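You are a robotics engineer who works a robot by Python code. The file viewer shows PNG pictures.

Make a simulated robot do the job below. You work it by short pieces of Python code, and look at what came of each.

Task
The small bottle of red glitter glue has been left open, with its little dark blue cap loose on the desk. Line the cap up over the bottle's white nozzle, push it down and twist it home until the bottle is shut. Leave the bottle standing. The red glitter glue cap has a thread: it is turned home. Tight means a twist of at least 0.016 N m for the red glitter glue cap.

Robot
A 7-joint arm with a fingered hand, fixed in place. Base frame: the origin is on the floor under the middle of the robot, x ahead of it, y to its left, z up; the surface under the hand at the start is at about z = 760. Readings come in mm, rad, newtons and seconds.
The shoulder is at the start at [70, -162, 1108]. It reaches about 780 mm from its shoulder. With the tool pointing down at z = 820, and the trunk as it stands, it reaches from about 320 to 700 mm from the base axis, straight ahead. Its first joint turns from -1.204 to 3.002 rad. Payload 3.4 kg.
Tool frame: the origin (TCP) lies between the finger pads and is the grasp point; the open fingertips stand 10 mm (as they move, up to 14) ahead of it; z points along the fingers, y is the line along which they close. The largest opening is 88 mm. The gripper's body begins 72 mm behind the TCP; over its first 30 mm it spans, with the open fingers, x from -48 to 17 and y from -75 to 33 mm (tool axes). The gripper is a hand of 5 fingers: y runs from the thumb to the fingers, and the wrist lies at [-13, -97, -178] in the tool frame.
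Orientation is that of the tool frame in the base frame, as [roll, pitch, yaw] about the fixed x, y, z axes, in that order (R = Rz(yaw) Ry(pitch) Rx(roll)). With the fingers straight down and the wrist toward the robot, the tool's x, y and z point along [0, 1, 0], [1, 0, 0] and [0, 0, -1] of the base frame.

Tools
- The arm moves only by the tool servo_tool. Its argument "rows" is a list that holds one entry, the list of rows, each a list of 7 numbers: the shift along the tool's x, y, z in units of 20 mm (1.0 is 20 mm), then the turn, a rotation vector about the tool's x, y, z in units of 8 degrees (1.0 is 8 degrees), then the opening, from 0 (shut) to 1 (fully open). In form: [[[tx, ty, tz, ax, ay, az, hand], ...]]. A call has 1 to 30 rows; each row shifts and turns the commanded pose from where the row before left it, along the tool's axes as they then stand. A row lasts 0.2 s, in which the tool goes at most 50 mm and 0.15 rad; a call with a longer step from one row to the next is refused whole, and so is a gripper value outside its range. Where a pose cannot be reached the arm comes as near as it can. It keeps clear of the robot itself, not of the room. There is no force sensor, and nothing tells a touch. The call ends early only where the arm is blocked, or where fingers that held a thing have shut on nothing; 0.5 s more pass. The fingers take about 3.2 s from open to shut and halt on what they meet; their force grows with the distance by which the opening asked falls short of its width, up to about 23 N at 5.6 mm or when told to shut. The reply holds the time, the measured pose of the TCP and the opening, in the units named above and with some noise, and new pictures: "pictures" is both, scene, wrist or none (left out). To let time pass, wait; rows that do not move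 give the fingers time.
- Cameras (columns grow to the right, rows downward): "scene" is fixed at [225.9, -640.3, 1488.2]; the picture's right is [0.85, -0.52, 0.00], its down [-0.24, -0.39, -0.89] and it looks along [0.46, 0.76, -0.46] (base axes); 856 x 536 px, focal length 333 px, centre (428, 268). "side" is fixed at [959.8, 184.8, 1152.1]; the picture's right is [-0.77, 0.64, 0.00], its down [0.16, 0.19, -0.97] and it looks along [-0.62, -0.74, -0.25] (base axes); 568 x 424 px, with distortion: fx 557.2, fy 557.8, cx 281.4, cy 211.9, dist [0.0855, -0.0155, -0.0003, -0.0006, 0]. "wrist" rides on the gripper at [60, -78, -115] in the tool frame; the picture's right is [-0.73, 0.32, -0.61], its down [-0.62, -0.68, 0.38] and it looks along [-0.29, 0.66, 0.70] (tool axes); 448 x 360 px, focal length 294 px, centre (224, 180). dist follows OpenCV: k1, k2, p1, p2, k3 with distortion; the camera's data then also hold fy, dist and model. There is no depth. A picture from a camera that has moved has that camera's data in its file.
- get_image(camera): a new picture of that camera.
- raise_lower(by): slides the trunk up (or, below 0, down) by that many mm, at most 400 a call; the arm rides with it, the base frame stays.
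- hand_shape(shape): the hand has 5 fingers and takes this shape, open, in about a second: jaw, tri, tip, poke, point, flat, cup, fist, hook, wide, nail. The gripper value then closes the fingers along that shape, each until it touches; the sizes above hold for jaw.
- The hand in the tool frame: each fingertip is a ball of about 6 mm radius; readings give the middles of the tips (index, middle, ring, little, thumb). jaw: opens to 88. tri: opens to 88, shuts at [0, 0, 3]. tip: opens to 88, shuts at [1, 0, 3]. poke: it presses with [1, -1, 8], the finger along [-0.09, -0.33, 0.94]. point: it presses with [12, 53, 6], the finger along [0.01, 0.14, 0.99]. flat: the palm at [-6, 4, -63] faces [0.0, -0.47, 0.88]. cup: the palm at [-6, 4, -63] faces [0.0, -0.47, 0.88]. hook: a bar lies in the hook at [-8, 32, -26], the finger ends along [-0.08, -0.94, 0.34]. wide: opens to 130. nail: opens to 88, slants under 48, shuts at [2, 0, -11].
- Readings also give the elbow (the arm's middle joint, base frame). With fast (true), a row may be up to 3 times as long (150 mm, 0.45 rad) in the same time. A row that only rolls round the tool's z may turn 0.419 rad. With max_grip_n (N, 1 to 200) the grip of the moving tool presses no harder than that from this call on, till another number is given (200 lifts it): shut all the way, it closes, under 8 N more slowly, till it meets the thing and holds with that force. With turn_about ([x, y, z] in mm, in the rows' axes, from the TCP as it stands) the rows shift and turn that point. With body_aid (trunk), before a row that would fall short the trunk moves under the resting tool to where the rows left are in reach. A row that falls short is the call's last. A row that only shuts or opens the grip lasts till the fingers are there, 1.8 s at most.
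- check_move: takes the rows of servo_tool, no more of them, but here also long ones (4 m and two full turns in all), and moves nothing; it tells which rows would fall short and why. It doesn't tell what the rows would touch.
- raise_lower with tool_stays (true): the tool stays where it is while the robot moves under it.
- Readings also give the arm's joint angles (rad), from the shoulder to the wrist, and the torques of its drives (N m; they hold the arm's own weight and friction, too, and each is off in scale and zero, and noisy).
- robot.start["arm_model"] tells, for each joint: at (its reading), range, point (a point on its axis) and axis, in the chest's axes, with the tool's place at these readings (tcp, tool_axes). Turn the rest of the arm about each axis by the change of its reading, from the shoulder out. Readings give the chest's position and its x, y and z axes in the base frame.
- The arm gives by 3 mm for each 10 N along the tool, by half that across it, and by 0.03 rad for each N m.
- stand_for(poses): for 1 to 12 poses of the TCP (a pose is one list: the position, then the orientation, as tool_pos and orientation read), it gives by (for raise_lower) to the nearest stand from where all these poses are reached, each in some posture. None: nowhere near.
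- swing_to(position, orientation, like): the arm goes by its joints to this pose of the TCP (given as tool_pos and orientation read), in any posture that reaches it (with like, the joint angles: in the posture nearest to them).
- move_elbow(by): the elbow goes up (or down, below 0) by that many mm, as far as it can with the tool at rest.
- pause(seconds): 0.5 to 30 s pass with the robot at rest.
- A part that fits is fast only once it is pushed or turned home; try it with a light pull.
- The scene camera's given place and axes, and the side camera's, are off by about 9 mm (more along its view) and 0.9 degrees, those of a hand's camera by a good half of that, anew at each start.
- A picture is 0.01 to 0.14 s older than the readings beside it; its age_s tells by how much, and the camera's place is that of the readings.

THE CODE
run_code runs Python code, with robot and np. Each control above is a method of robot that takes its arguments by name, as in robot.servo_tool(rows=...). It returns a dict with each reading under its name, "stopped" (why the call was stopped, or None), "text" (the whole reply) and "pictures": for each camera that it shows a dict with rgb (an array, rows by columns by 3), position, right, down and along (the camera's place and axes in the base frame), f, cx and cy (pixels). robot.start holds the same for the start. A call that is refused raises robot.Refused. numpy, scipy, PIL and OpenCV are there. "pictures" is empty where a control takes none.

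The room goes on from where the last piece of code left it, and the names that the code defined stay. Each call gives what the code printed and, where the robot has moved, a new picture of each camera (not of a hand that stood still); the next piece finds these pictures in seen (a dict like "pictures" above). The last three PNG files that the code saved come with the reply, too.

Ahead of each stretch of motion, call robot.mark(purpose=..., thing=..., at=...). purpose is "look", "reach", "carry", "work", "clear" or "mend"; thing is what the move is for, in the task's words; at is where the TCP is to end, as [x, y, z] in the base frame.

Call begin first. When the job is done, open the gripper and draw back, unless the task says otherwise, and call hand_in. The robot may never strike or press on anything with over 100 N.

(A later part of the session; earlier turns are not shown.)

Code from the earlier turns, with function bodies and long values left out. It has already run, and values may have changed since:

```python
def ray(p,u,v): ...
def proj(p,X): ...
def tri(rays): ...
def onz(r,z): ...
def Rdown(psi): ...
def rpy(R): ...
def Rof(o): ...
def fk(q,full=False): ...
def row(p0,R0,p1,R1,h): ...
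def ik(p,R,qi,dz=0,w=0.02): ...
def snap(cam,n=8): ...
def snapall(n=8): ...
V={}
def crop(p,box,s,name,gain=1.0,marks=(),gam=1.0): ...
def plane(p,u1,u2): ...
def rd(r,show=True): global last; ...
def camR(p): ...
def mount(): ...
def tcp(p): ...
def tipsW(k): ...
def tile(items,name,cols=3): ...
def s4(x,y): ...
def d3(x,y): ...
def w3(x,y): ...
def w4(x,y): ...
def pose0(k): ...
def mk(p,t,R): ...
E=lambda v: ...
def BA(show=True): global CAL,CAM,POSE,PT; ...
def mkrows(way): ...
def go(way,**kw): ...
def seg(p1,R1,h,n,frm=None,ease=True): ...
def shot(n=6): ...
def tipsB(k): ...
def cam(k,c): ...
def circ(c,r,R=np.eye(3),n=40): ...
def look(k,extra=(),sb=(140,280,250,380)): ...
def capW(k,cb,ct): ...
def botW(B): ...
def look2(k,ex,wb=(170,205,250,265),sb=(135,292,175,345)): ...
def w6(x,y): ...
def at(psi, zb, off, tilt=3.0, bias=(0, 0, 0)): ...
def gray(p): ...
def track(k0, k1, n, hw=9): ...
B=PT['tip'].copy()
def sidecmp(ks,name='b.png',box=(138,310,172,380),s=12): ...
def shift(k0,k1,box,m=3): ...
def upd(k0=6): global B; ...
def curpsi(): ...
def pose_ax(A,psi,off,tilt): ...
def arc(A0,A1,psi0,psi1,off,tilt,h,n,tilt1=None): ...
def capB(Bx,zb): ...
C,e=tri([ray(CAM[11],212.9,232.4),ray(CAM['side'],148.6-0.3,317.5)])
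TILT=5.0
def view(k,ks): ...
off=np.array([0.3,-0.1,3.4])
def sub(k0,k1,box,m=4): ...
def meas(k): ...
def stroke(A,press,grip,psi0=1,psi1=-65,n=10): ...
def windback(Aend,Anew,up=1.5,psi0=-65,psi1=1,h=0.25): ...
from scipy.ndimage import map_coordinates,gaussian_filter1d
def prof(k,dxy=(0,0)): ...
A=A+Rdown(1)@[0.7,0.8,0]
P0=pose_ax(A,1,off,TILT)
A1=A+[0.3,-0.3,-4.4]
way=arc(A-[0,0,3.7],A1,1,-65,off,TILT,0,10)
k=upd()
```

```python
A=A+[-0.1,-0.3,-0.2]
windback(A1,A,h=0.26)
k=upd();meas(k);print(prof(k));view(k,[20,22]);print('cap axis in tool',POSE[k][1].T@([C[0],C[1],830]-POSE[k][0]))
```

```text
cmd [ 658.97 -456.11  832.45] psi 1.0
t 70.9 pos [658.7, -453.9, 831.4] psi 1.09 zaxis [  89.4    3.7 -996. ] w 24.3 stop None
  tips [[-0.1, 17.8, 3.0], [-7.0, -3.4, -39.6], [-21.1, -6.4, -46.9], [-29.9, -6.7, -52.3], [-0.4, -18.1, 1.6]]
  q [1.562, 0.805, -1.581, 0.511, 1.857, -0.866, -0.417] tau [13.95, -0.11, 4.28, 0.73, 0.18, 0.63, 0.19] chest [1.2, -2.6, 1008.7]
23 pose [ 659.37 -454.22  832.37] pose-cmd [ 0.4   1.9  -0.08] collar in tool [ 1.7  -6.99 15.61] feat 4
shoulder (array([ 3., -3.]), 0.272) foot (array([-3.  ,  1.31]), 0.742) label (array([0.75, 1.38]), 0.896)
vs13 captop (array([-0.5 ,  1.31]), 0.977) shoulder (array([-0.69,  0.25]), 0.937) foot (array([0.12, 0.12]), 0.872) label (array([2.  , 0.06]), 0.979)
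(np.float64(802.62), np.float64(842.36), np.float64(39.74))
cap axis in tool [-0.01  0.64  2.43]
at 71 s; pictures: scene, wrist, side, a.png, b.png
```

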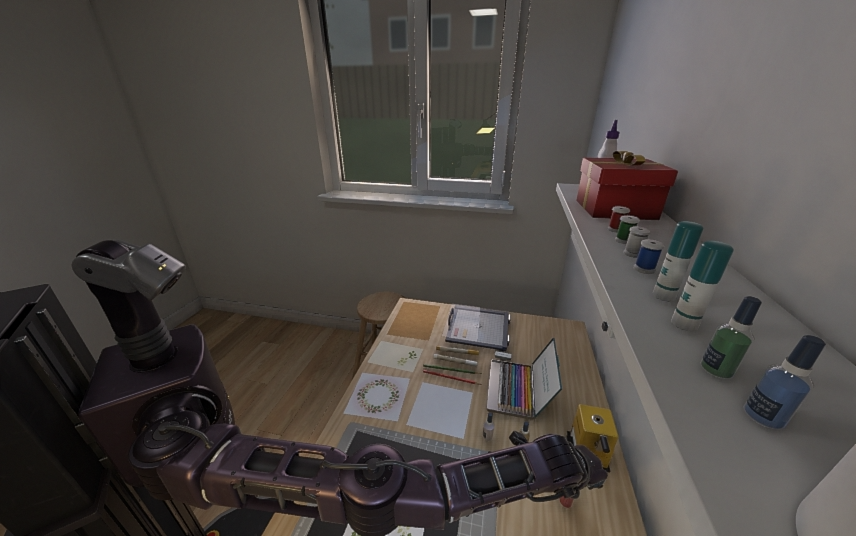

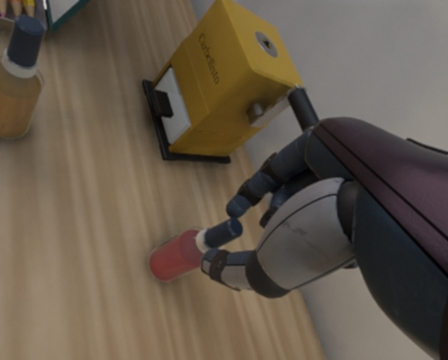

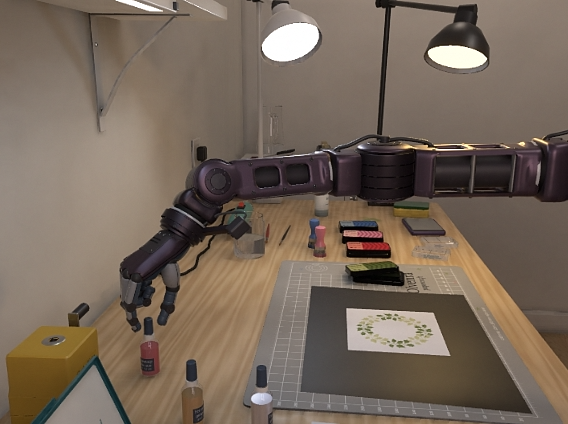

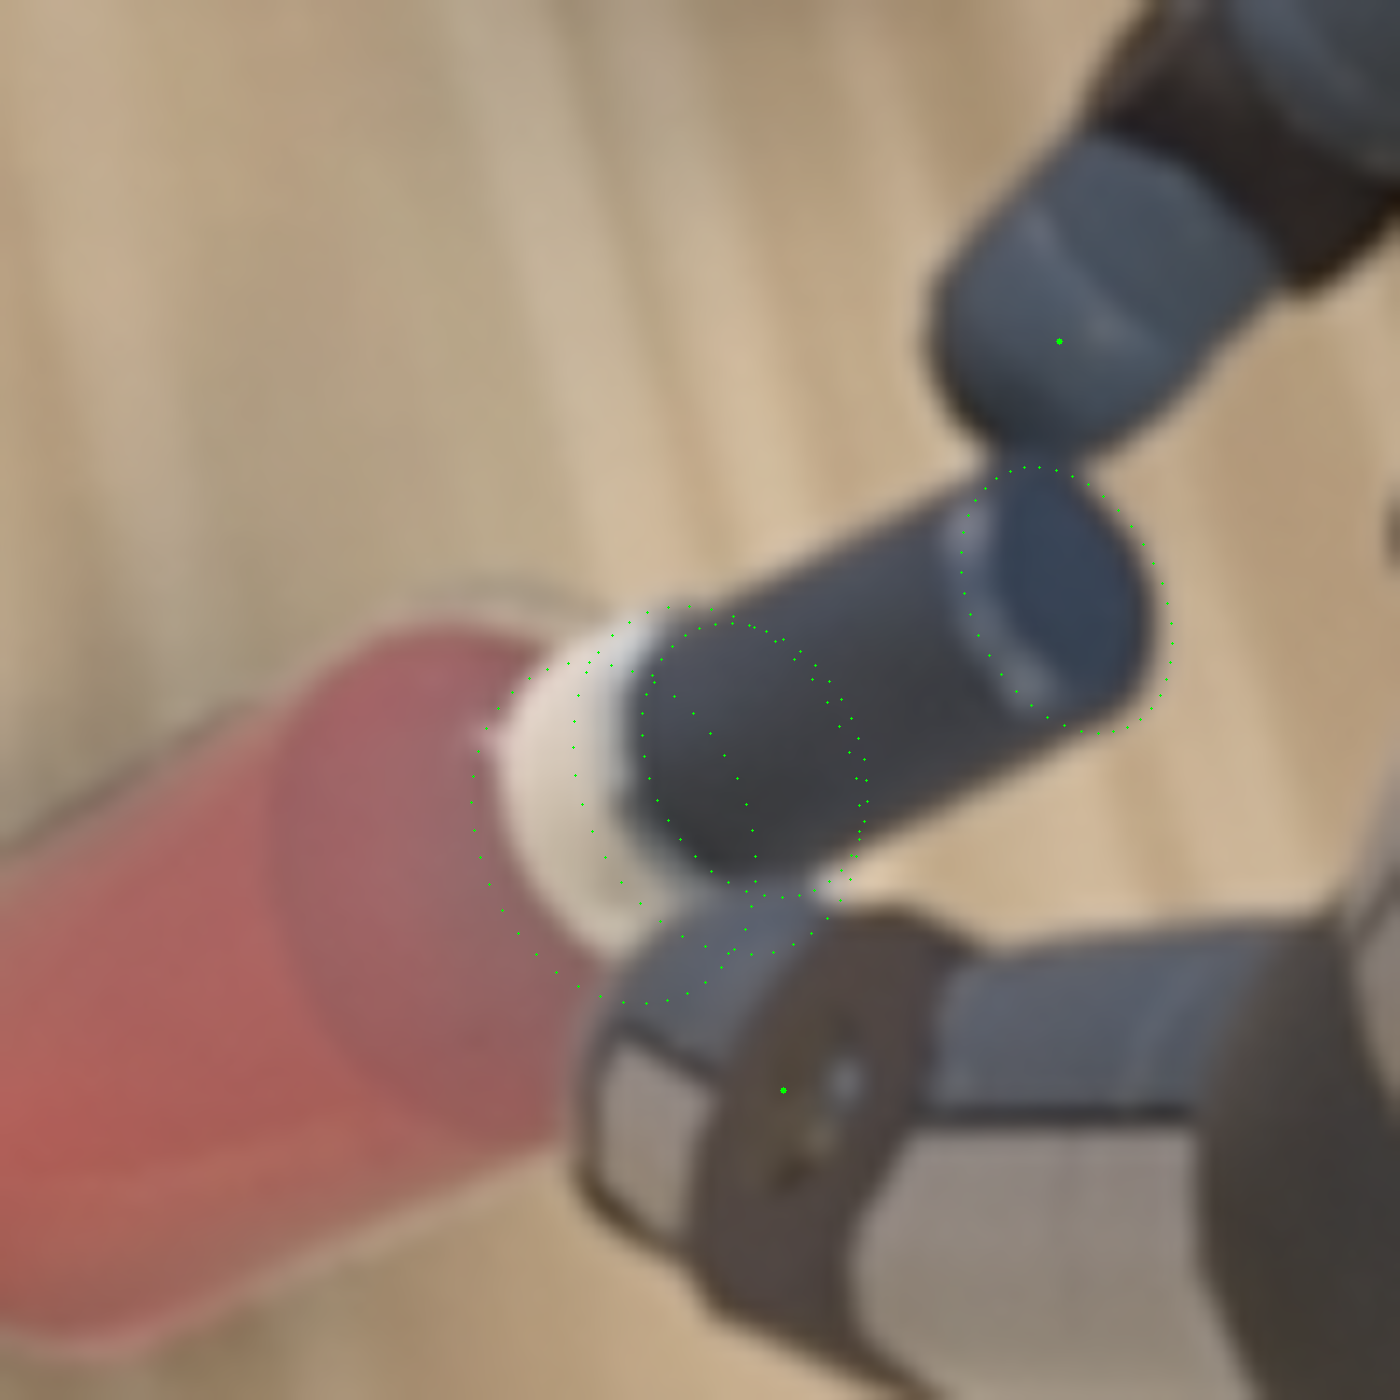

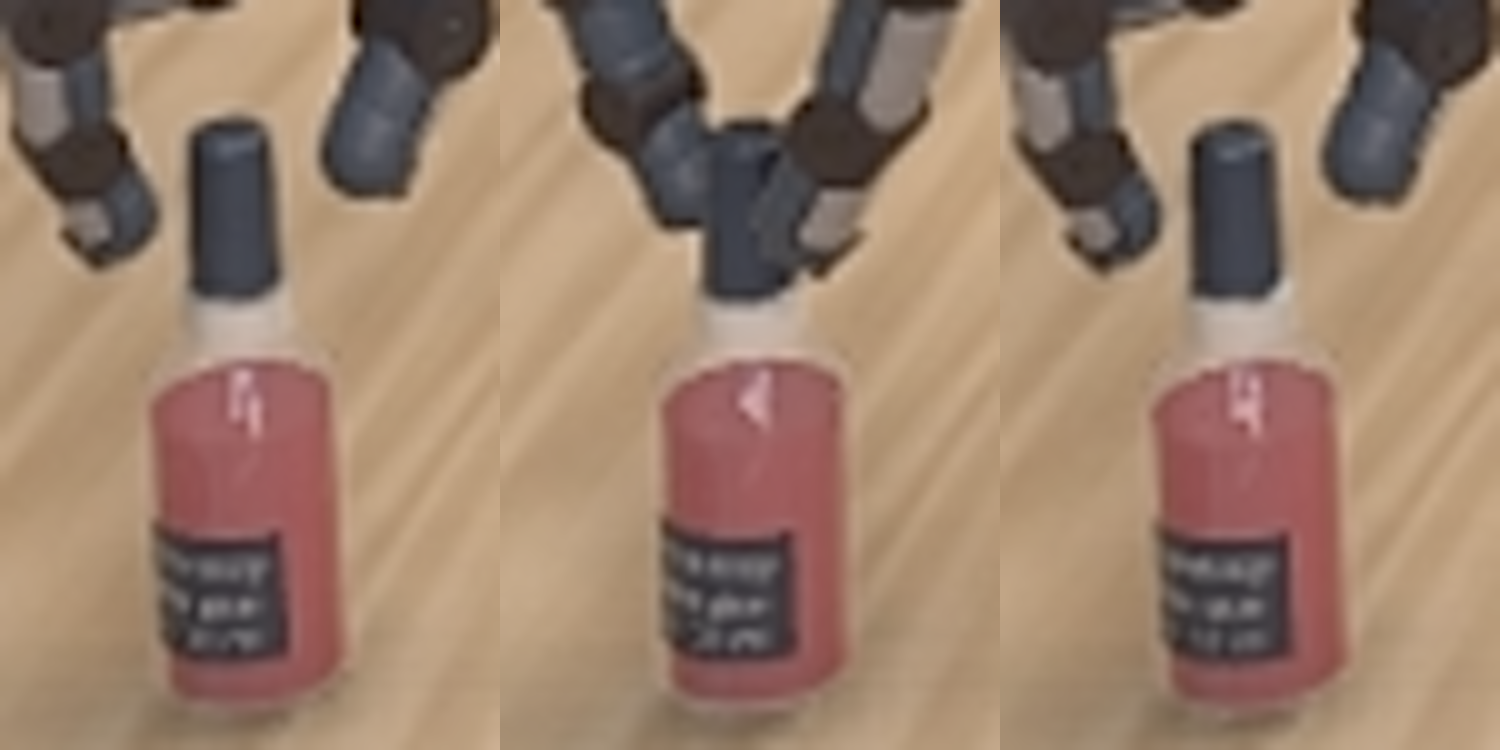

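```python
A=A+Rdown(1)@[0.0,0.6,0]
def grip_press(A,d,N):
    P0=pose_ax(A,1,off,TILT)
    return [P0+(0.19,),P0+(0.0,),P0+(0.0,),P0+(0.0,)]+[pose_ax(A-[0,0,x],1,off,TILT)+(0.0,) for x in (d/2,d)]
A1=A+[0.5,-0.3,-4.8]
way=grip_press(A,4.0,11)+arc(A-[0,0,4.0],A1,1,-65,off,TILT,0,11)
robot.mark(purpose='work',thing='dark blue cap',at=[float(v) for v in way[-1][0]])
go(way,max_grip_n=11)
k=upd();meas(k);view(k,[22,23])
```

```text
cmd [ 659.91 -456.05  827.65] psi -65.0
t 75.9 pos [659.7, -455.4, 829.1] psi -65.04 zaxis [  41.   -78.5 -996.1] w 7.0 stop None
  tips [[2.6, 7.6, 3.4], [-7.0, -1.6, -48.9], [-22.2, -4.6, -55.0], [-30.5, -2.9, -58.9], [0.6, -8.7, 1.2]]
  q [1.674, 0.572, -2.059, 0.527, 1.295, -1.115, 1.253] tau [12.81, -0.86, 2.83, -1.24, -0.1, 0.09, 0.09] chest [1.5, -1.9, 1008.7]
24 pose [ 659.87 -454.93  829.87] pose-cmd [-0.04  1.12  2.22] collar in tool [-4.6  -5.89 13.17] feat 1
shoulder (array([ 2.12, -2.12]), 0.327) foot (array([-3.  ,  2.31]), 0.789) label (array([3.75, 2.75]), 0.579)
vs13 captop (array([-2.,  2.]), 0.613) shoulder (array([-2.5 ,  1.94]), 0.933) foot (array([-2.31,  2.12]), 0.966) label (array([-7.  ,  1.81]), 0.794)
at 76 s; pictures: scene, wrist, side, a.png, b.png
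```

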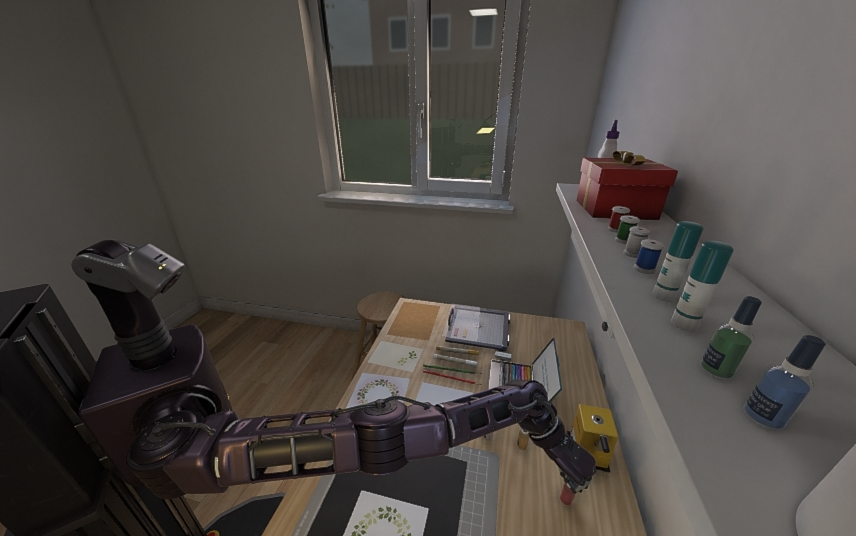

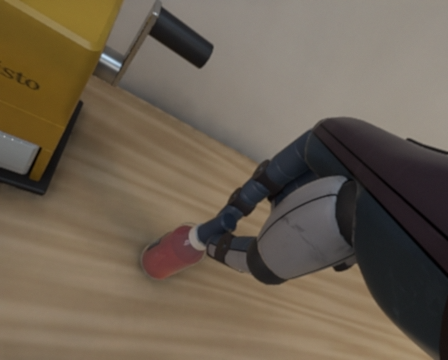

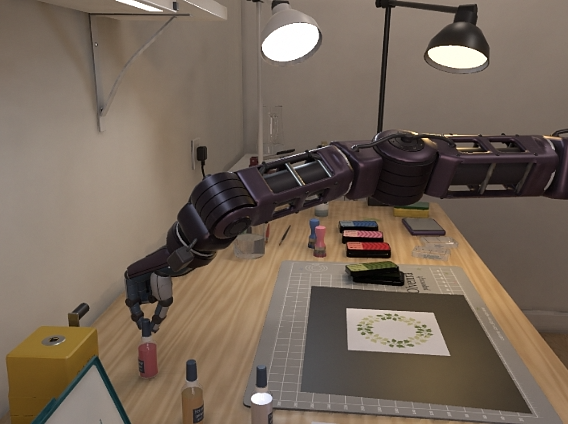

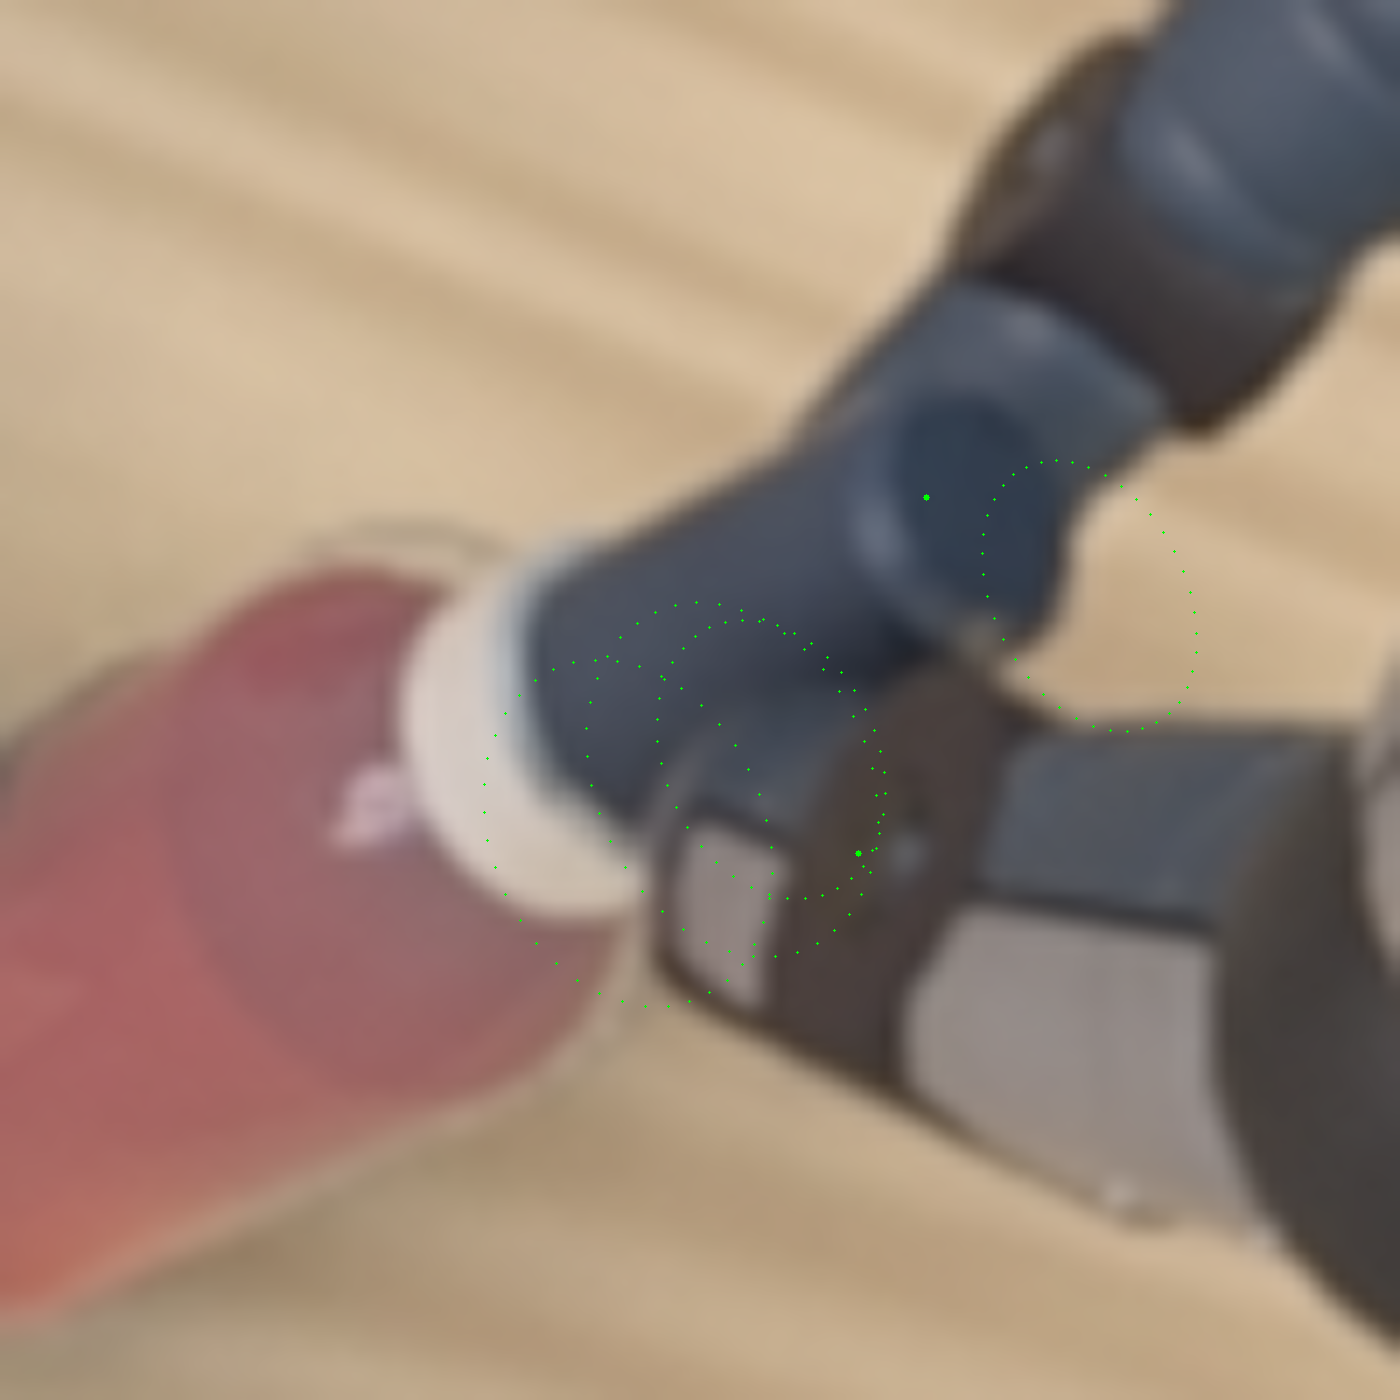

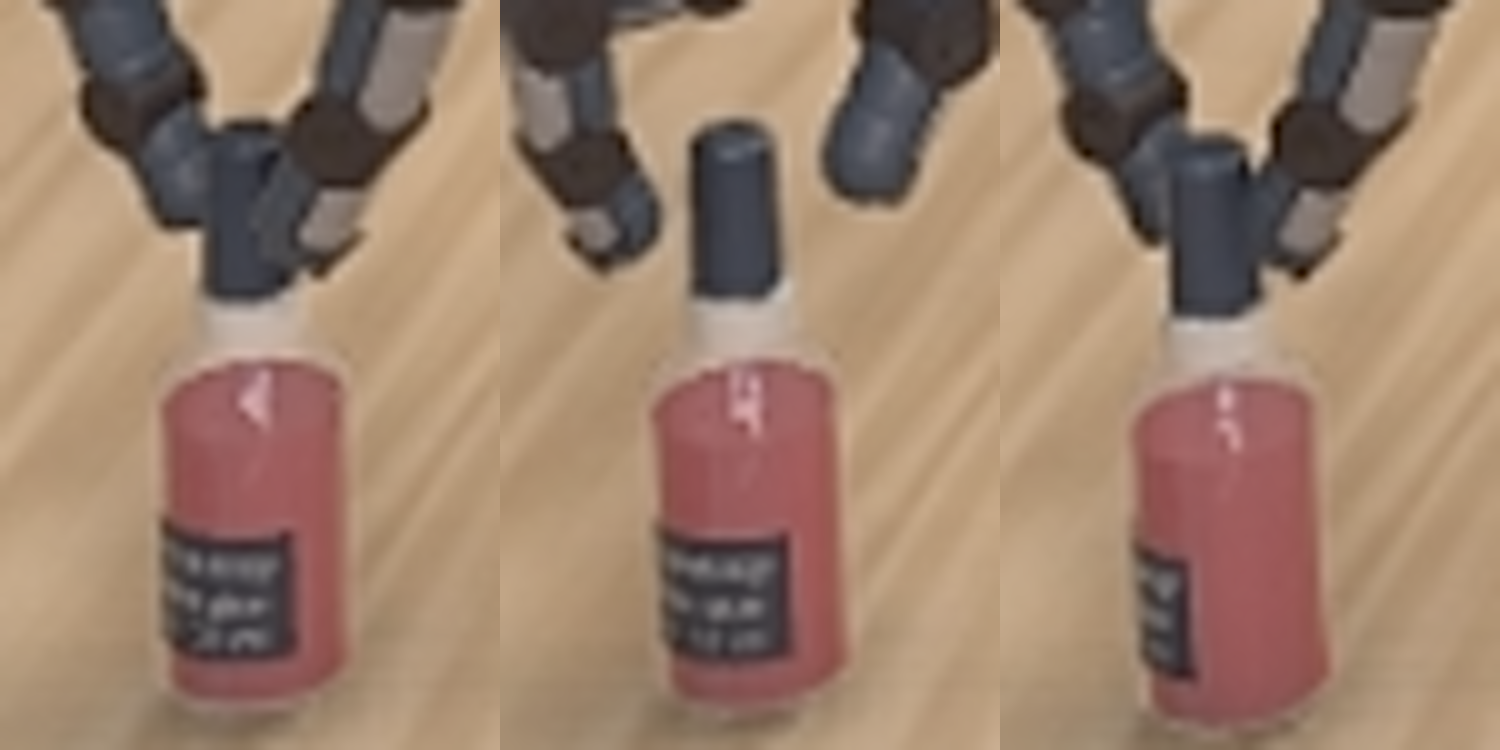

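```python
C2,e=tri([ray(CAM[24],160+957/14,185+520/14),ray(CAM['side'],125+21.0-0.3,305+15.3)]);print(C2,e)
A=np.array([C2[0],C2[1],830.3])-[1.0,1.3,0.2]
Au=A1+[0,0,1.8];Pu=pose_ax(Au,-65,off,TILT)
way=[Pu+(0.28,)]*3+arc(Au,A,-65,-20,off,TILT,0.28,7)
t=robot.check_move(rows=[mkrows(way)])['text'];print(t[:60]);assert t.startswith('every')
robot.mark(purpose='reach',thing='dark blue cap',at=[float(v) for v in way[-1][0]])
go(way)
C=C2.copy();B2=np.array([C[0],C[1],B[2]+1])
def view(k,ks):
    look2(k,capB(B2,817.3)+botW(B2)[1:]+[tipsB(k)[[0,4]]],wb=(160,185,260,285));sidecmp(ks+[k],box=(122,305,172,382),s=10)
k=upd();meas(k);print(prof(k));view(k,[23,24]);print('cap axis in tool',POSE[k][1].T@([C[0],C[1],830]-POSE[k][0]))
```

```text
[ 665.32 -451.68  836.9 ] [0.1, 0.1]
every row is in reach
fingertips at the last pose, as now be
cmd [ 664.03 -453.2   833.5 ] psi -20.0
t 78.2 pos [664.9, -451.9, 834.7] psi -20.00 zaxis [  82.3  -26.7 -996.2] w 24.9 stop None
  tips [[0.0, 18.2, 4.5], [-6.5, -2.6, -40.2], [-21.0, -6.0, -46.8], [-31.0, -6.8, -52.0], [-0.2, -19.5, 2.3]]
  q [1.662, 0.834, -1.836, 0.756, 1.518, -0.778, 0.365] tau [12.83, -0.24, 5.34, -0.4, -0.05, 0.63, 0.11] chest [1.4, -1.6, 1008.2]
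25 pose [ 665.   -452.    833.45] pose-cmd [ 0.97  1.2  -0.04] collar in tool [ -4.45 -11.79  16.29] feat 3
shoulder (array([ 2.25, -2.31]), 0.352) foot (array([-3.  ,  2.31]), 0.785) label (array([3.81, 1.88]), 0.593)
vs13 captop (array([-2.,  2.]), 0.889) shoulder (array([-2.5 ,  1.88]), 0.94) foot (array([-2.25,  2.19]), 0.966) label (array([-7.  ,  1.62]), 0.613)
(np.float64(801.8), np.float64(841.94), np.float64(40.14))
cap axis in tool [ 0.4  -0.1   3.46]
at 78 s; pictures: scene, wrist, side, a.png, b.png
```

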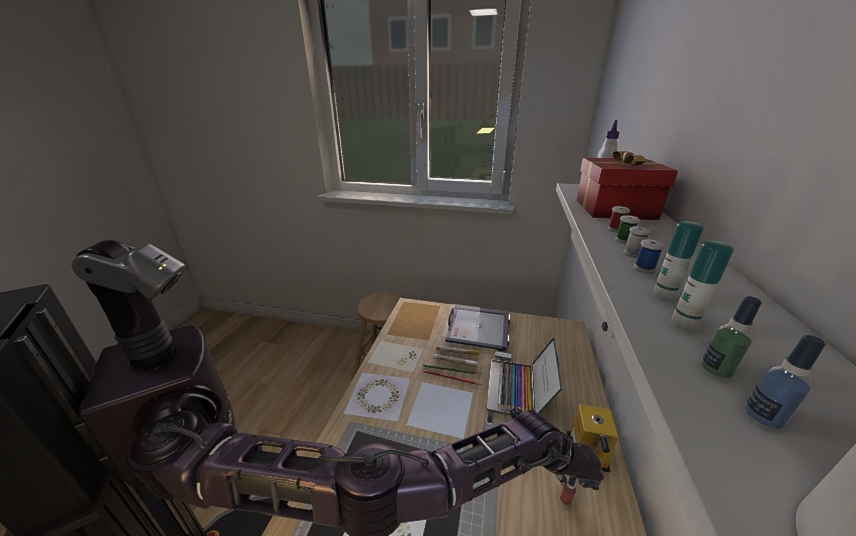

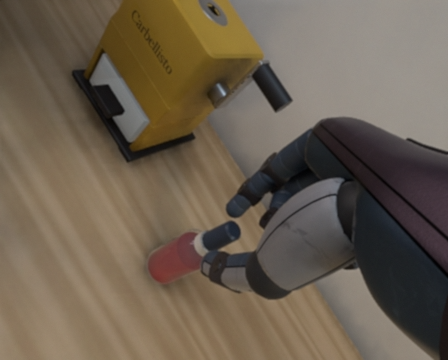

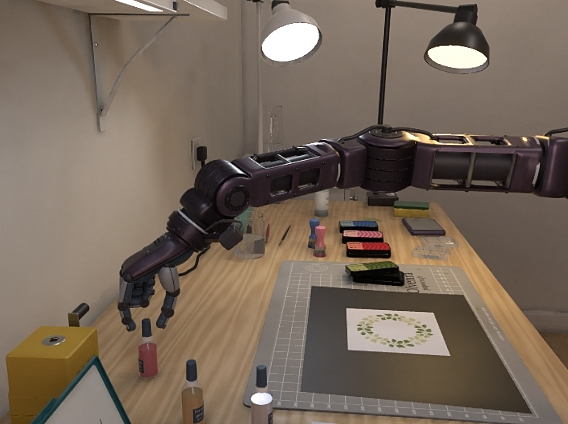

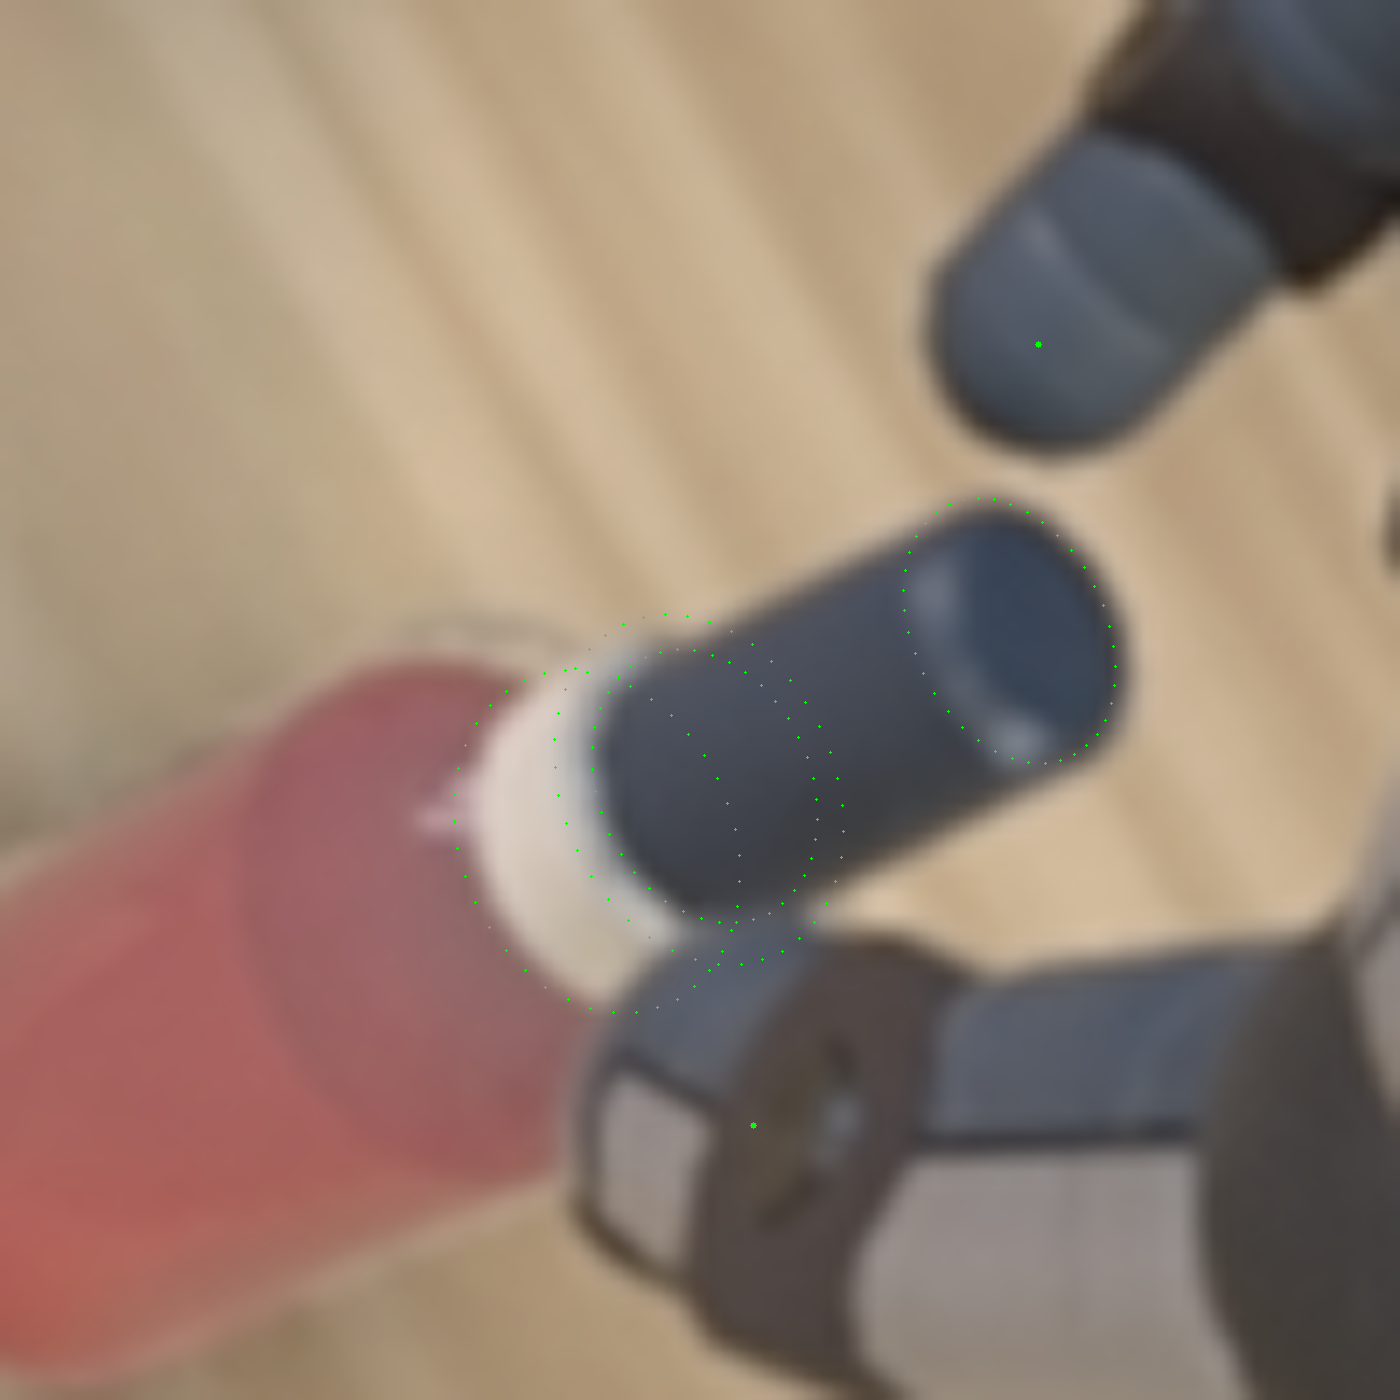

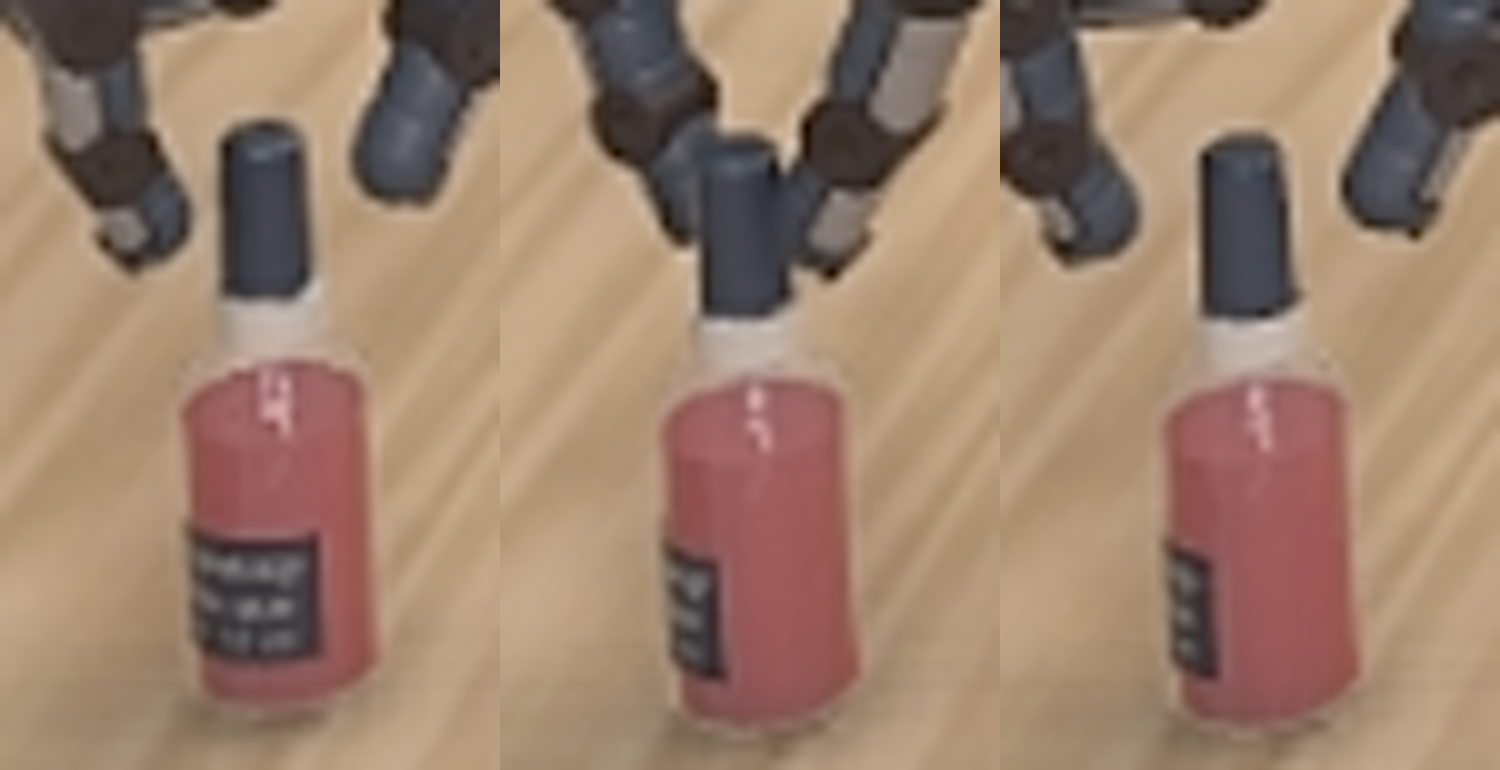

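```python
def nub(k,top,nb):
    c=onz(ray(CAM[k],160+top[0]/14,185+top[1]/14),836.8);n=onz(ray(CAM[k],160+nb[0]/14,185+nb[1]/14),818.3);d=n-c
    return round(np.degrees(np.arctan2(d[1],d[0])),1),round(np.hypot(d[0],d[1]),1)
print(nub(23,(1048,598),(620,810)),nub(24,(960,520),(550,795)),nub(25,(1017,632),(645,652)))
PS=-20;P0=pose_ax(A,PS,off,TILT)
way=[P0+(0.0,)]*4+[pose_ax(A-[0,0,x],PS,off,TILT)+(0.0,) for x in (2,4.3,6.5)]
robot.mark(purpose='work',thing='dark blue cap',at=[float(v) for v in way[-1][0]])
go(way,max_grip_n=15)
k=upd();view(k,[25])
```

```text
(np.float64(145.0), np.float64(7.6)) (np.float64(95.6), np.float64(7.8)) (np.float64(43.1), np.float64(6.1))
cmd [ 664.03 -453.2   827.  ] psi -20.0
t 80.9 pos [664.4, -452.7, 830.1] psi -20.11 zaxis [  85.1  -27.9 -996. ] w 6.7 stop None
  tips [[1.1, 6.6, 2.8], [-7.2, -2.2, -48.3], [-20.6, -4.1, -54.2], [-31.4, -4.7, -59.0], [0.1, -11.1, 2.5]]
  q [1.656, 0.836, -1.838, 0.763, 1.504, -0.77, 0.379] tau [9.77, -0.54, 2.81, 0.6, -0.06, -0.34, 0.08] chest [0.5, -1.7, 1009.1]
26 pose [ 665.27 -451.75  830.18] pose-cmd [1.23 1.44 3.19] collar in tool [ -4.78 -11.71  12.97] feat 3
shoulder (array([ 3.  , -2.12]), 0.361) foot (array([-3.  ,  2.44]), 0.814) label (array([4.  , 3.25]), 0.549)
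at 81 s; pictures: scene, wrist, side, a.png, b.png
```

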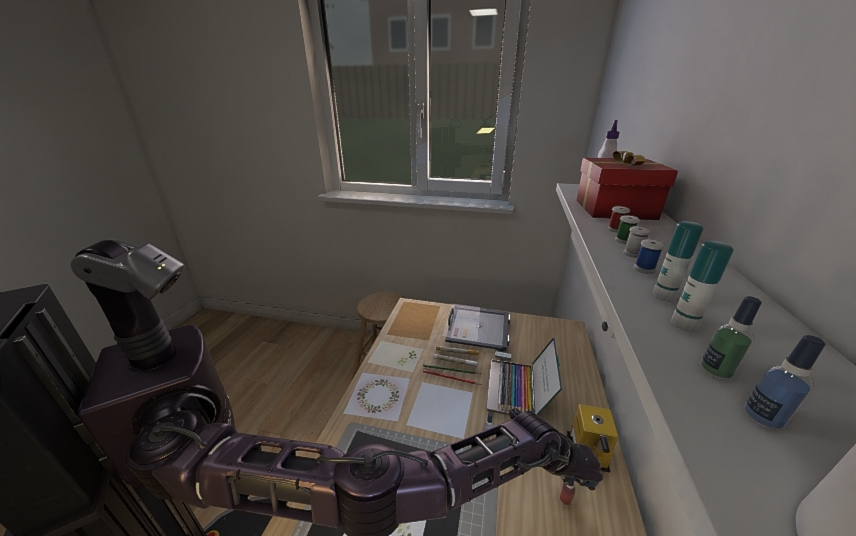

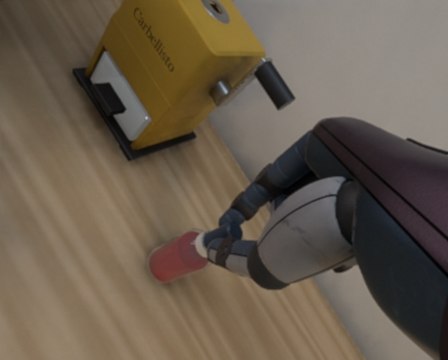

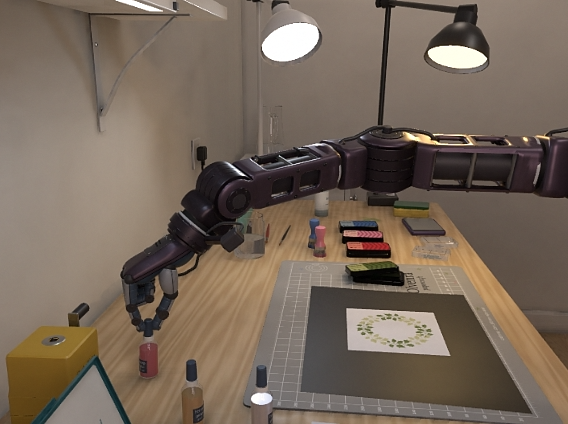

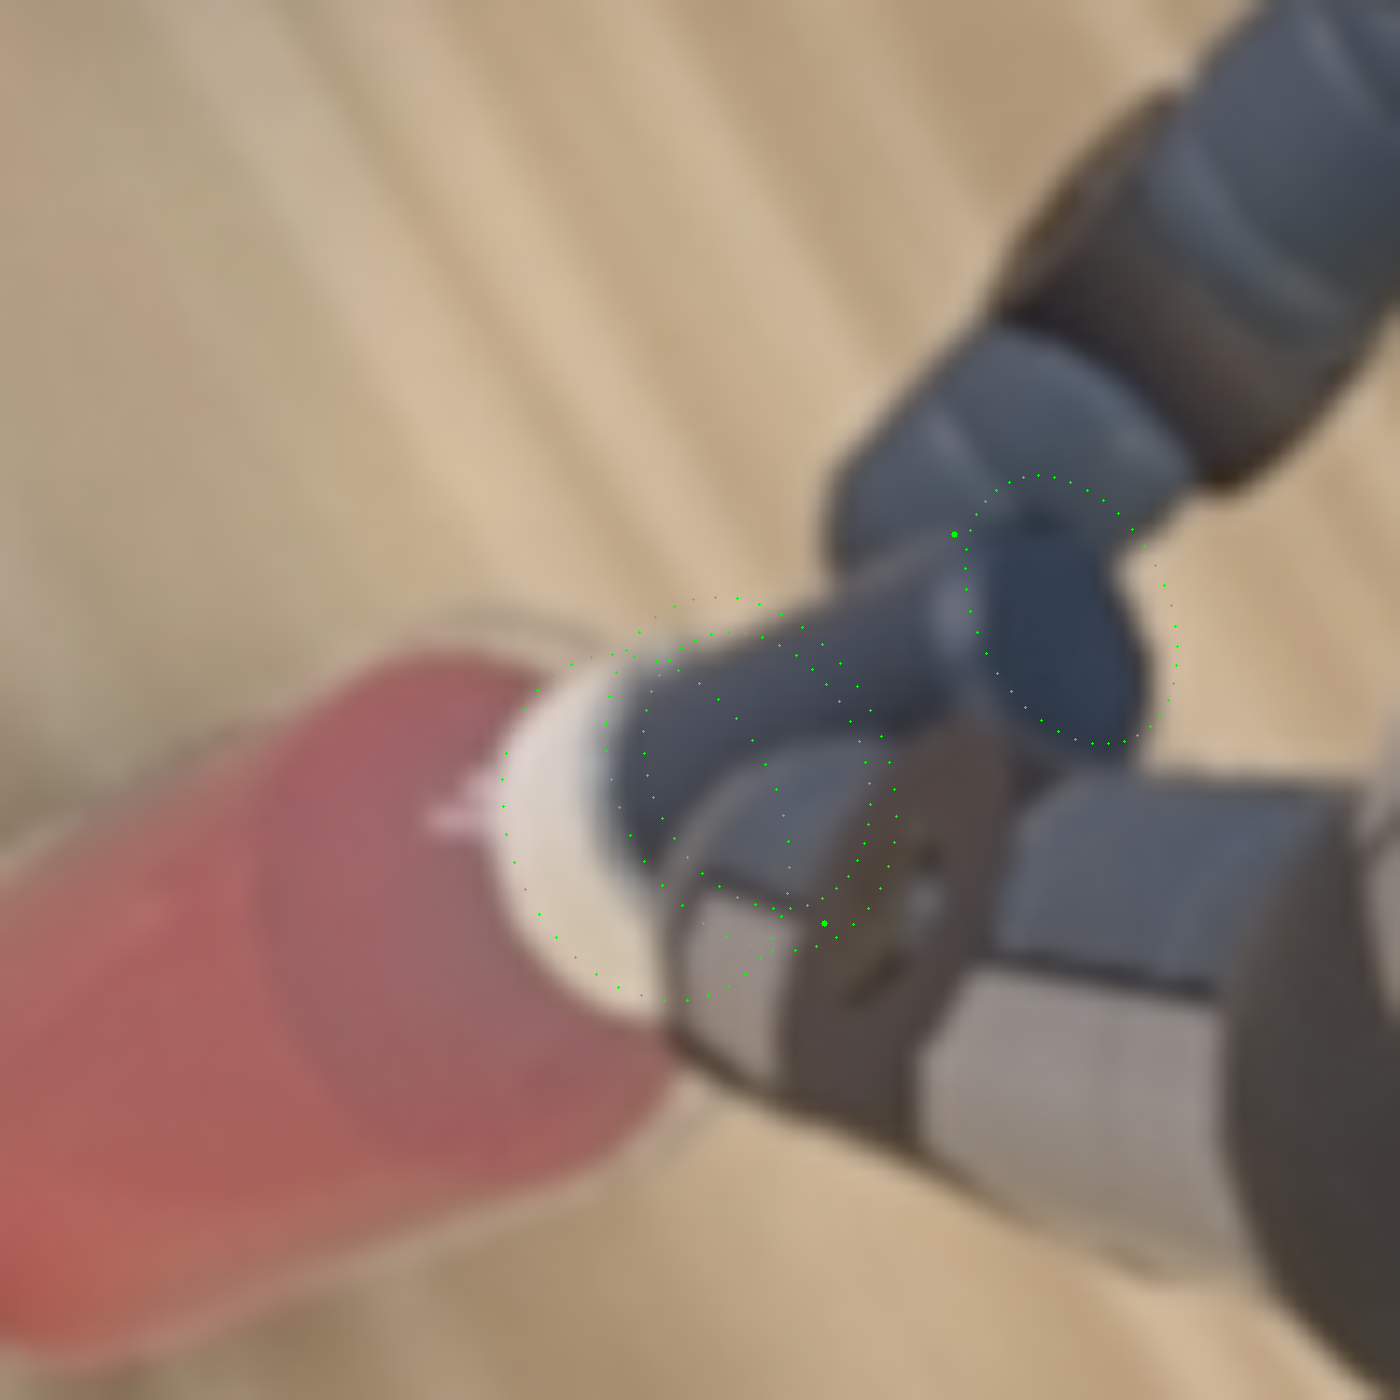

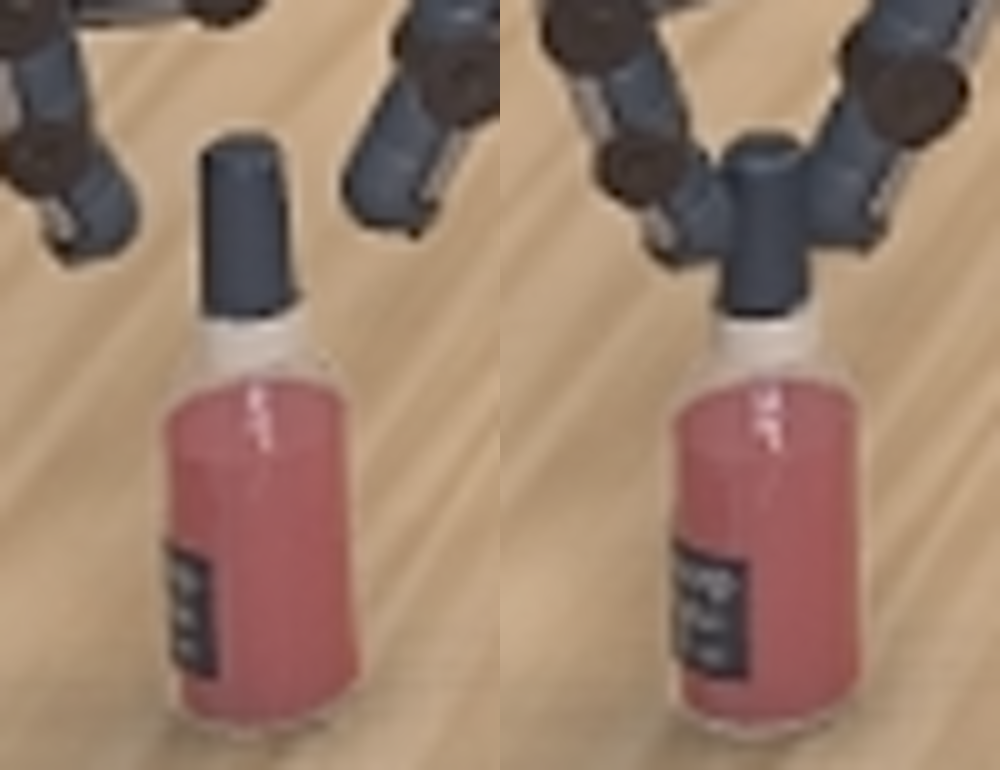

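```python
way=[pose_ax(A+[0.15*i/5,-0.2*i/5,-d],ps,off,TILT)+(0.0,) for i,(d,ps) in enumerate([(7.8,-22),(8.6,-28),(9.0,-35),(9.3,-43),(9.5,-50),(9.6,-55)])]
A1=A+[0.15,-0.2,-9.6]
robot.mark(purpose='work',thing='dark blue cap',at=[float(v) for v in way[-1][0]])
go(way)
k=upd();view(k,[25,26])
```

```text
cmd [ 664.11 -453.19  823.9 ] psi -55.0
t 82.7 pos [664.9, -452.9, 830.0] psi -55.04 zaxis [  58.7  -68.1 -995.9] w 6.3 stop None
  tips [[2.1, 7.1, 4.3], [-7.2, -2.2, -48.3], [-20.8, -4.2, -55.0], [-30.5, -4.5, -59.5], [-2.4, -10.0, 1.5]]
  q [1.693, 0.653, -2.032, 0.656, 1.274, -1.021, 1.157] tau [7.52, -1.3, 3.15, 0.3, 0.76, -0.49, 0.03] chest [0.1, -1.3, 1009.4]
27 pose [ 664.47 -452.3   829.64] pose-cmd [0.35 0.89 5.75] collar in tool [-9.04 -7.05 12.8 ] feat 2
shoulder (array([ 3.  , -2.62]), 0.355) foot (array([-3.  ,  1.88]), 0.797) label (array([ 4., -4.]), 0.536)
at 83 s; pictures: scene, wrist, side, a.png, b.png
```

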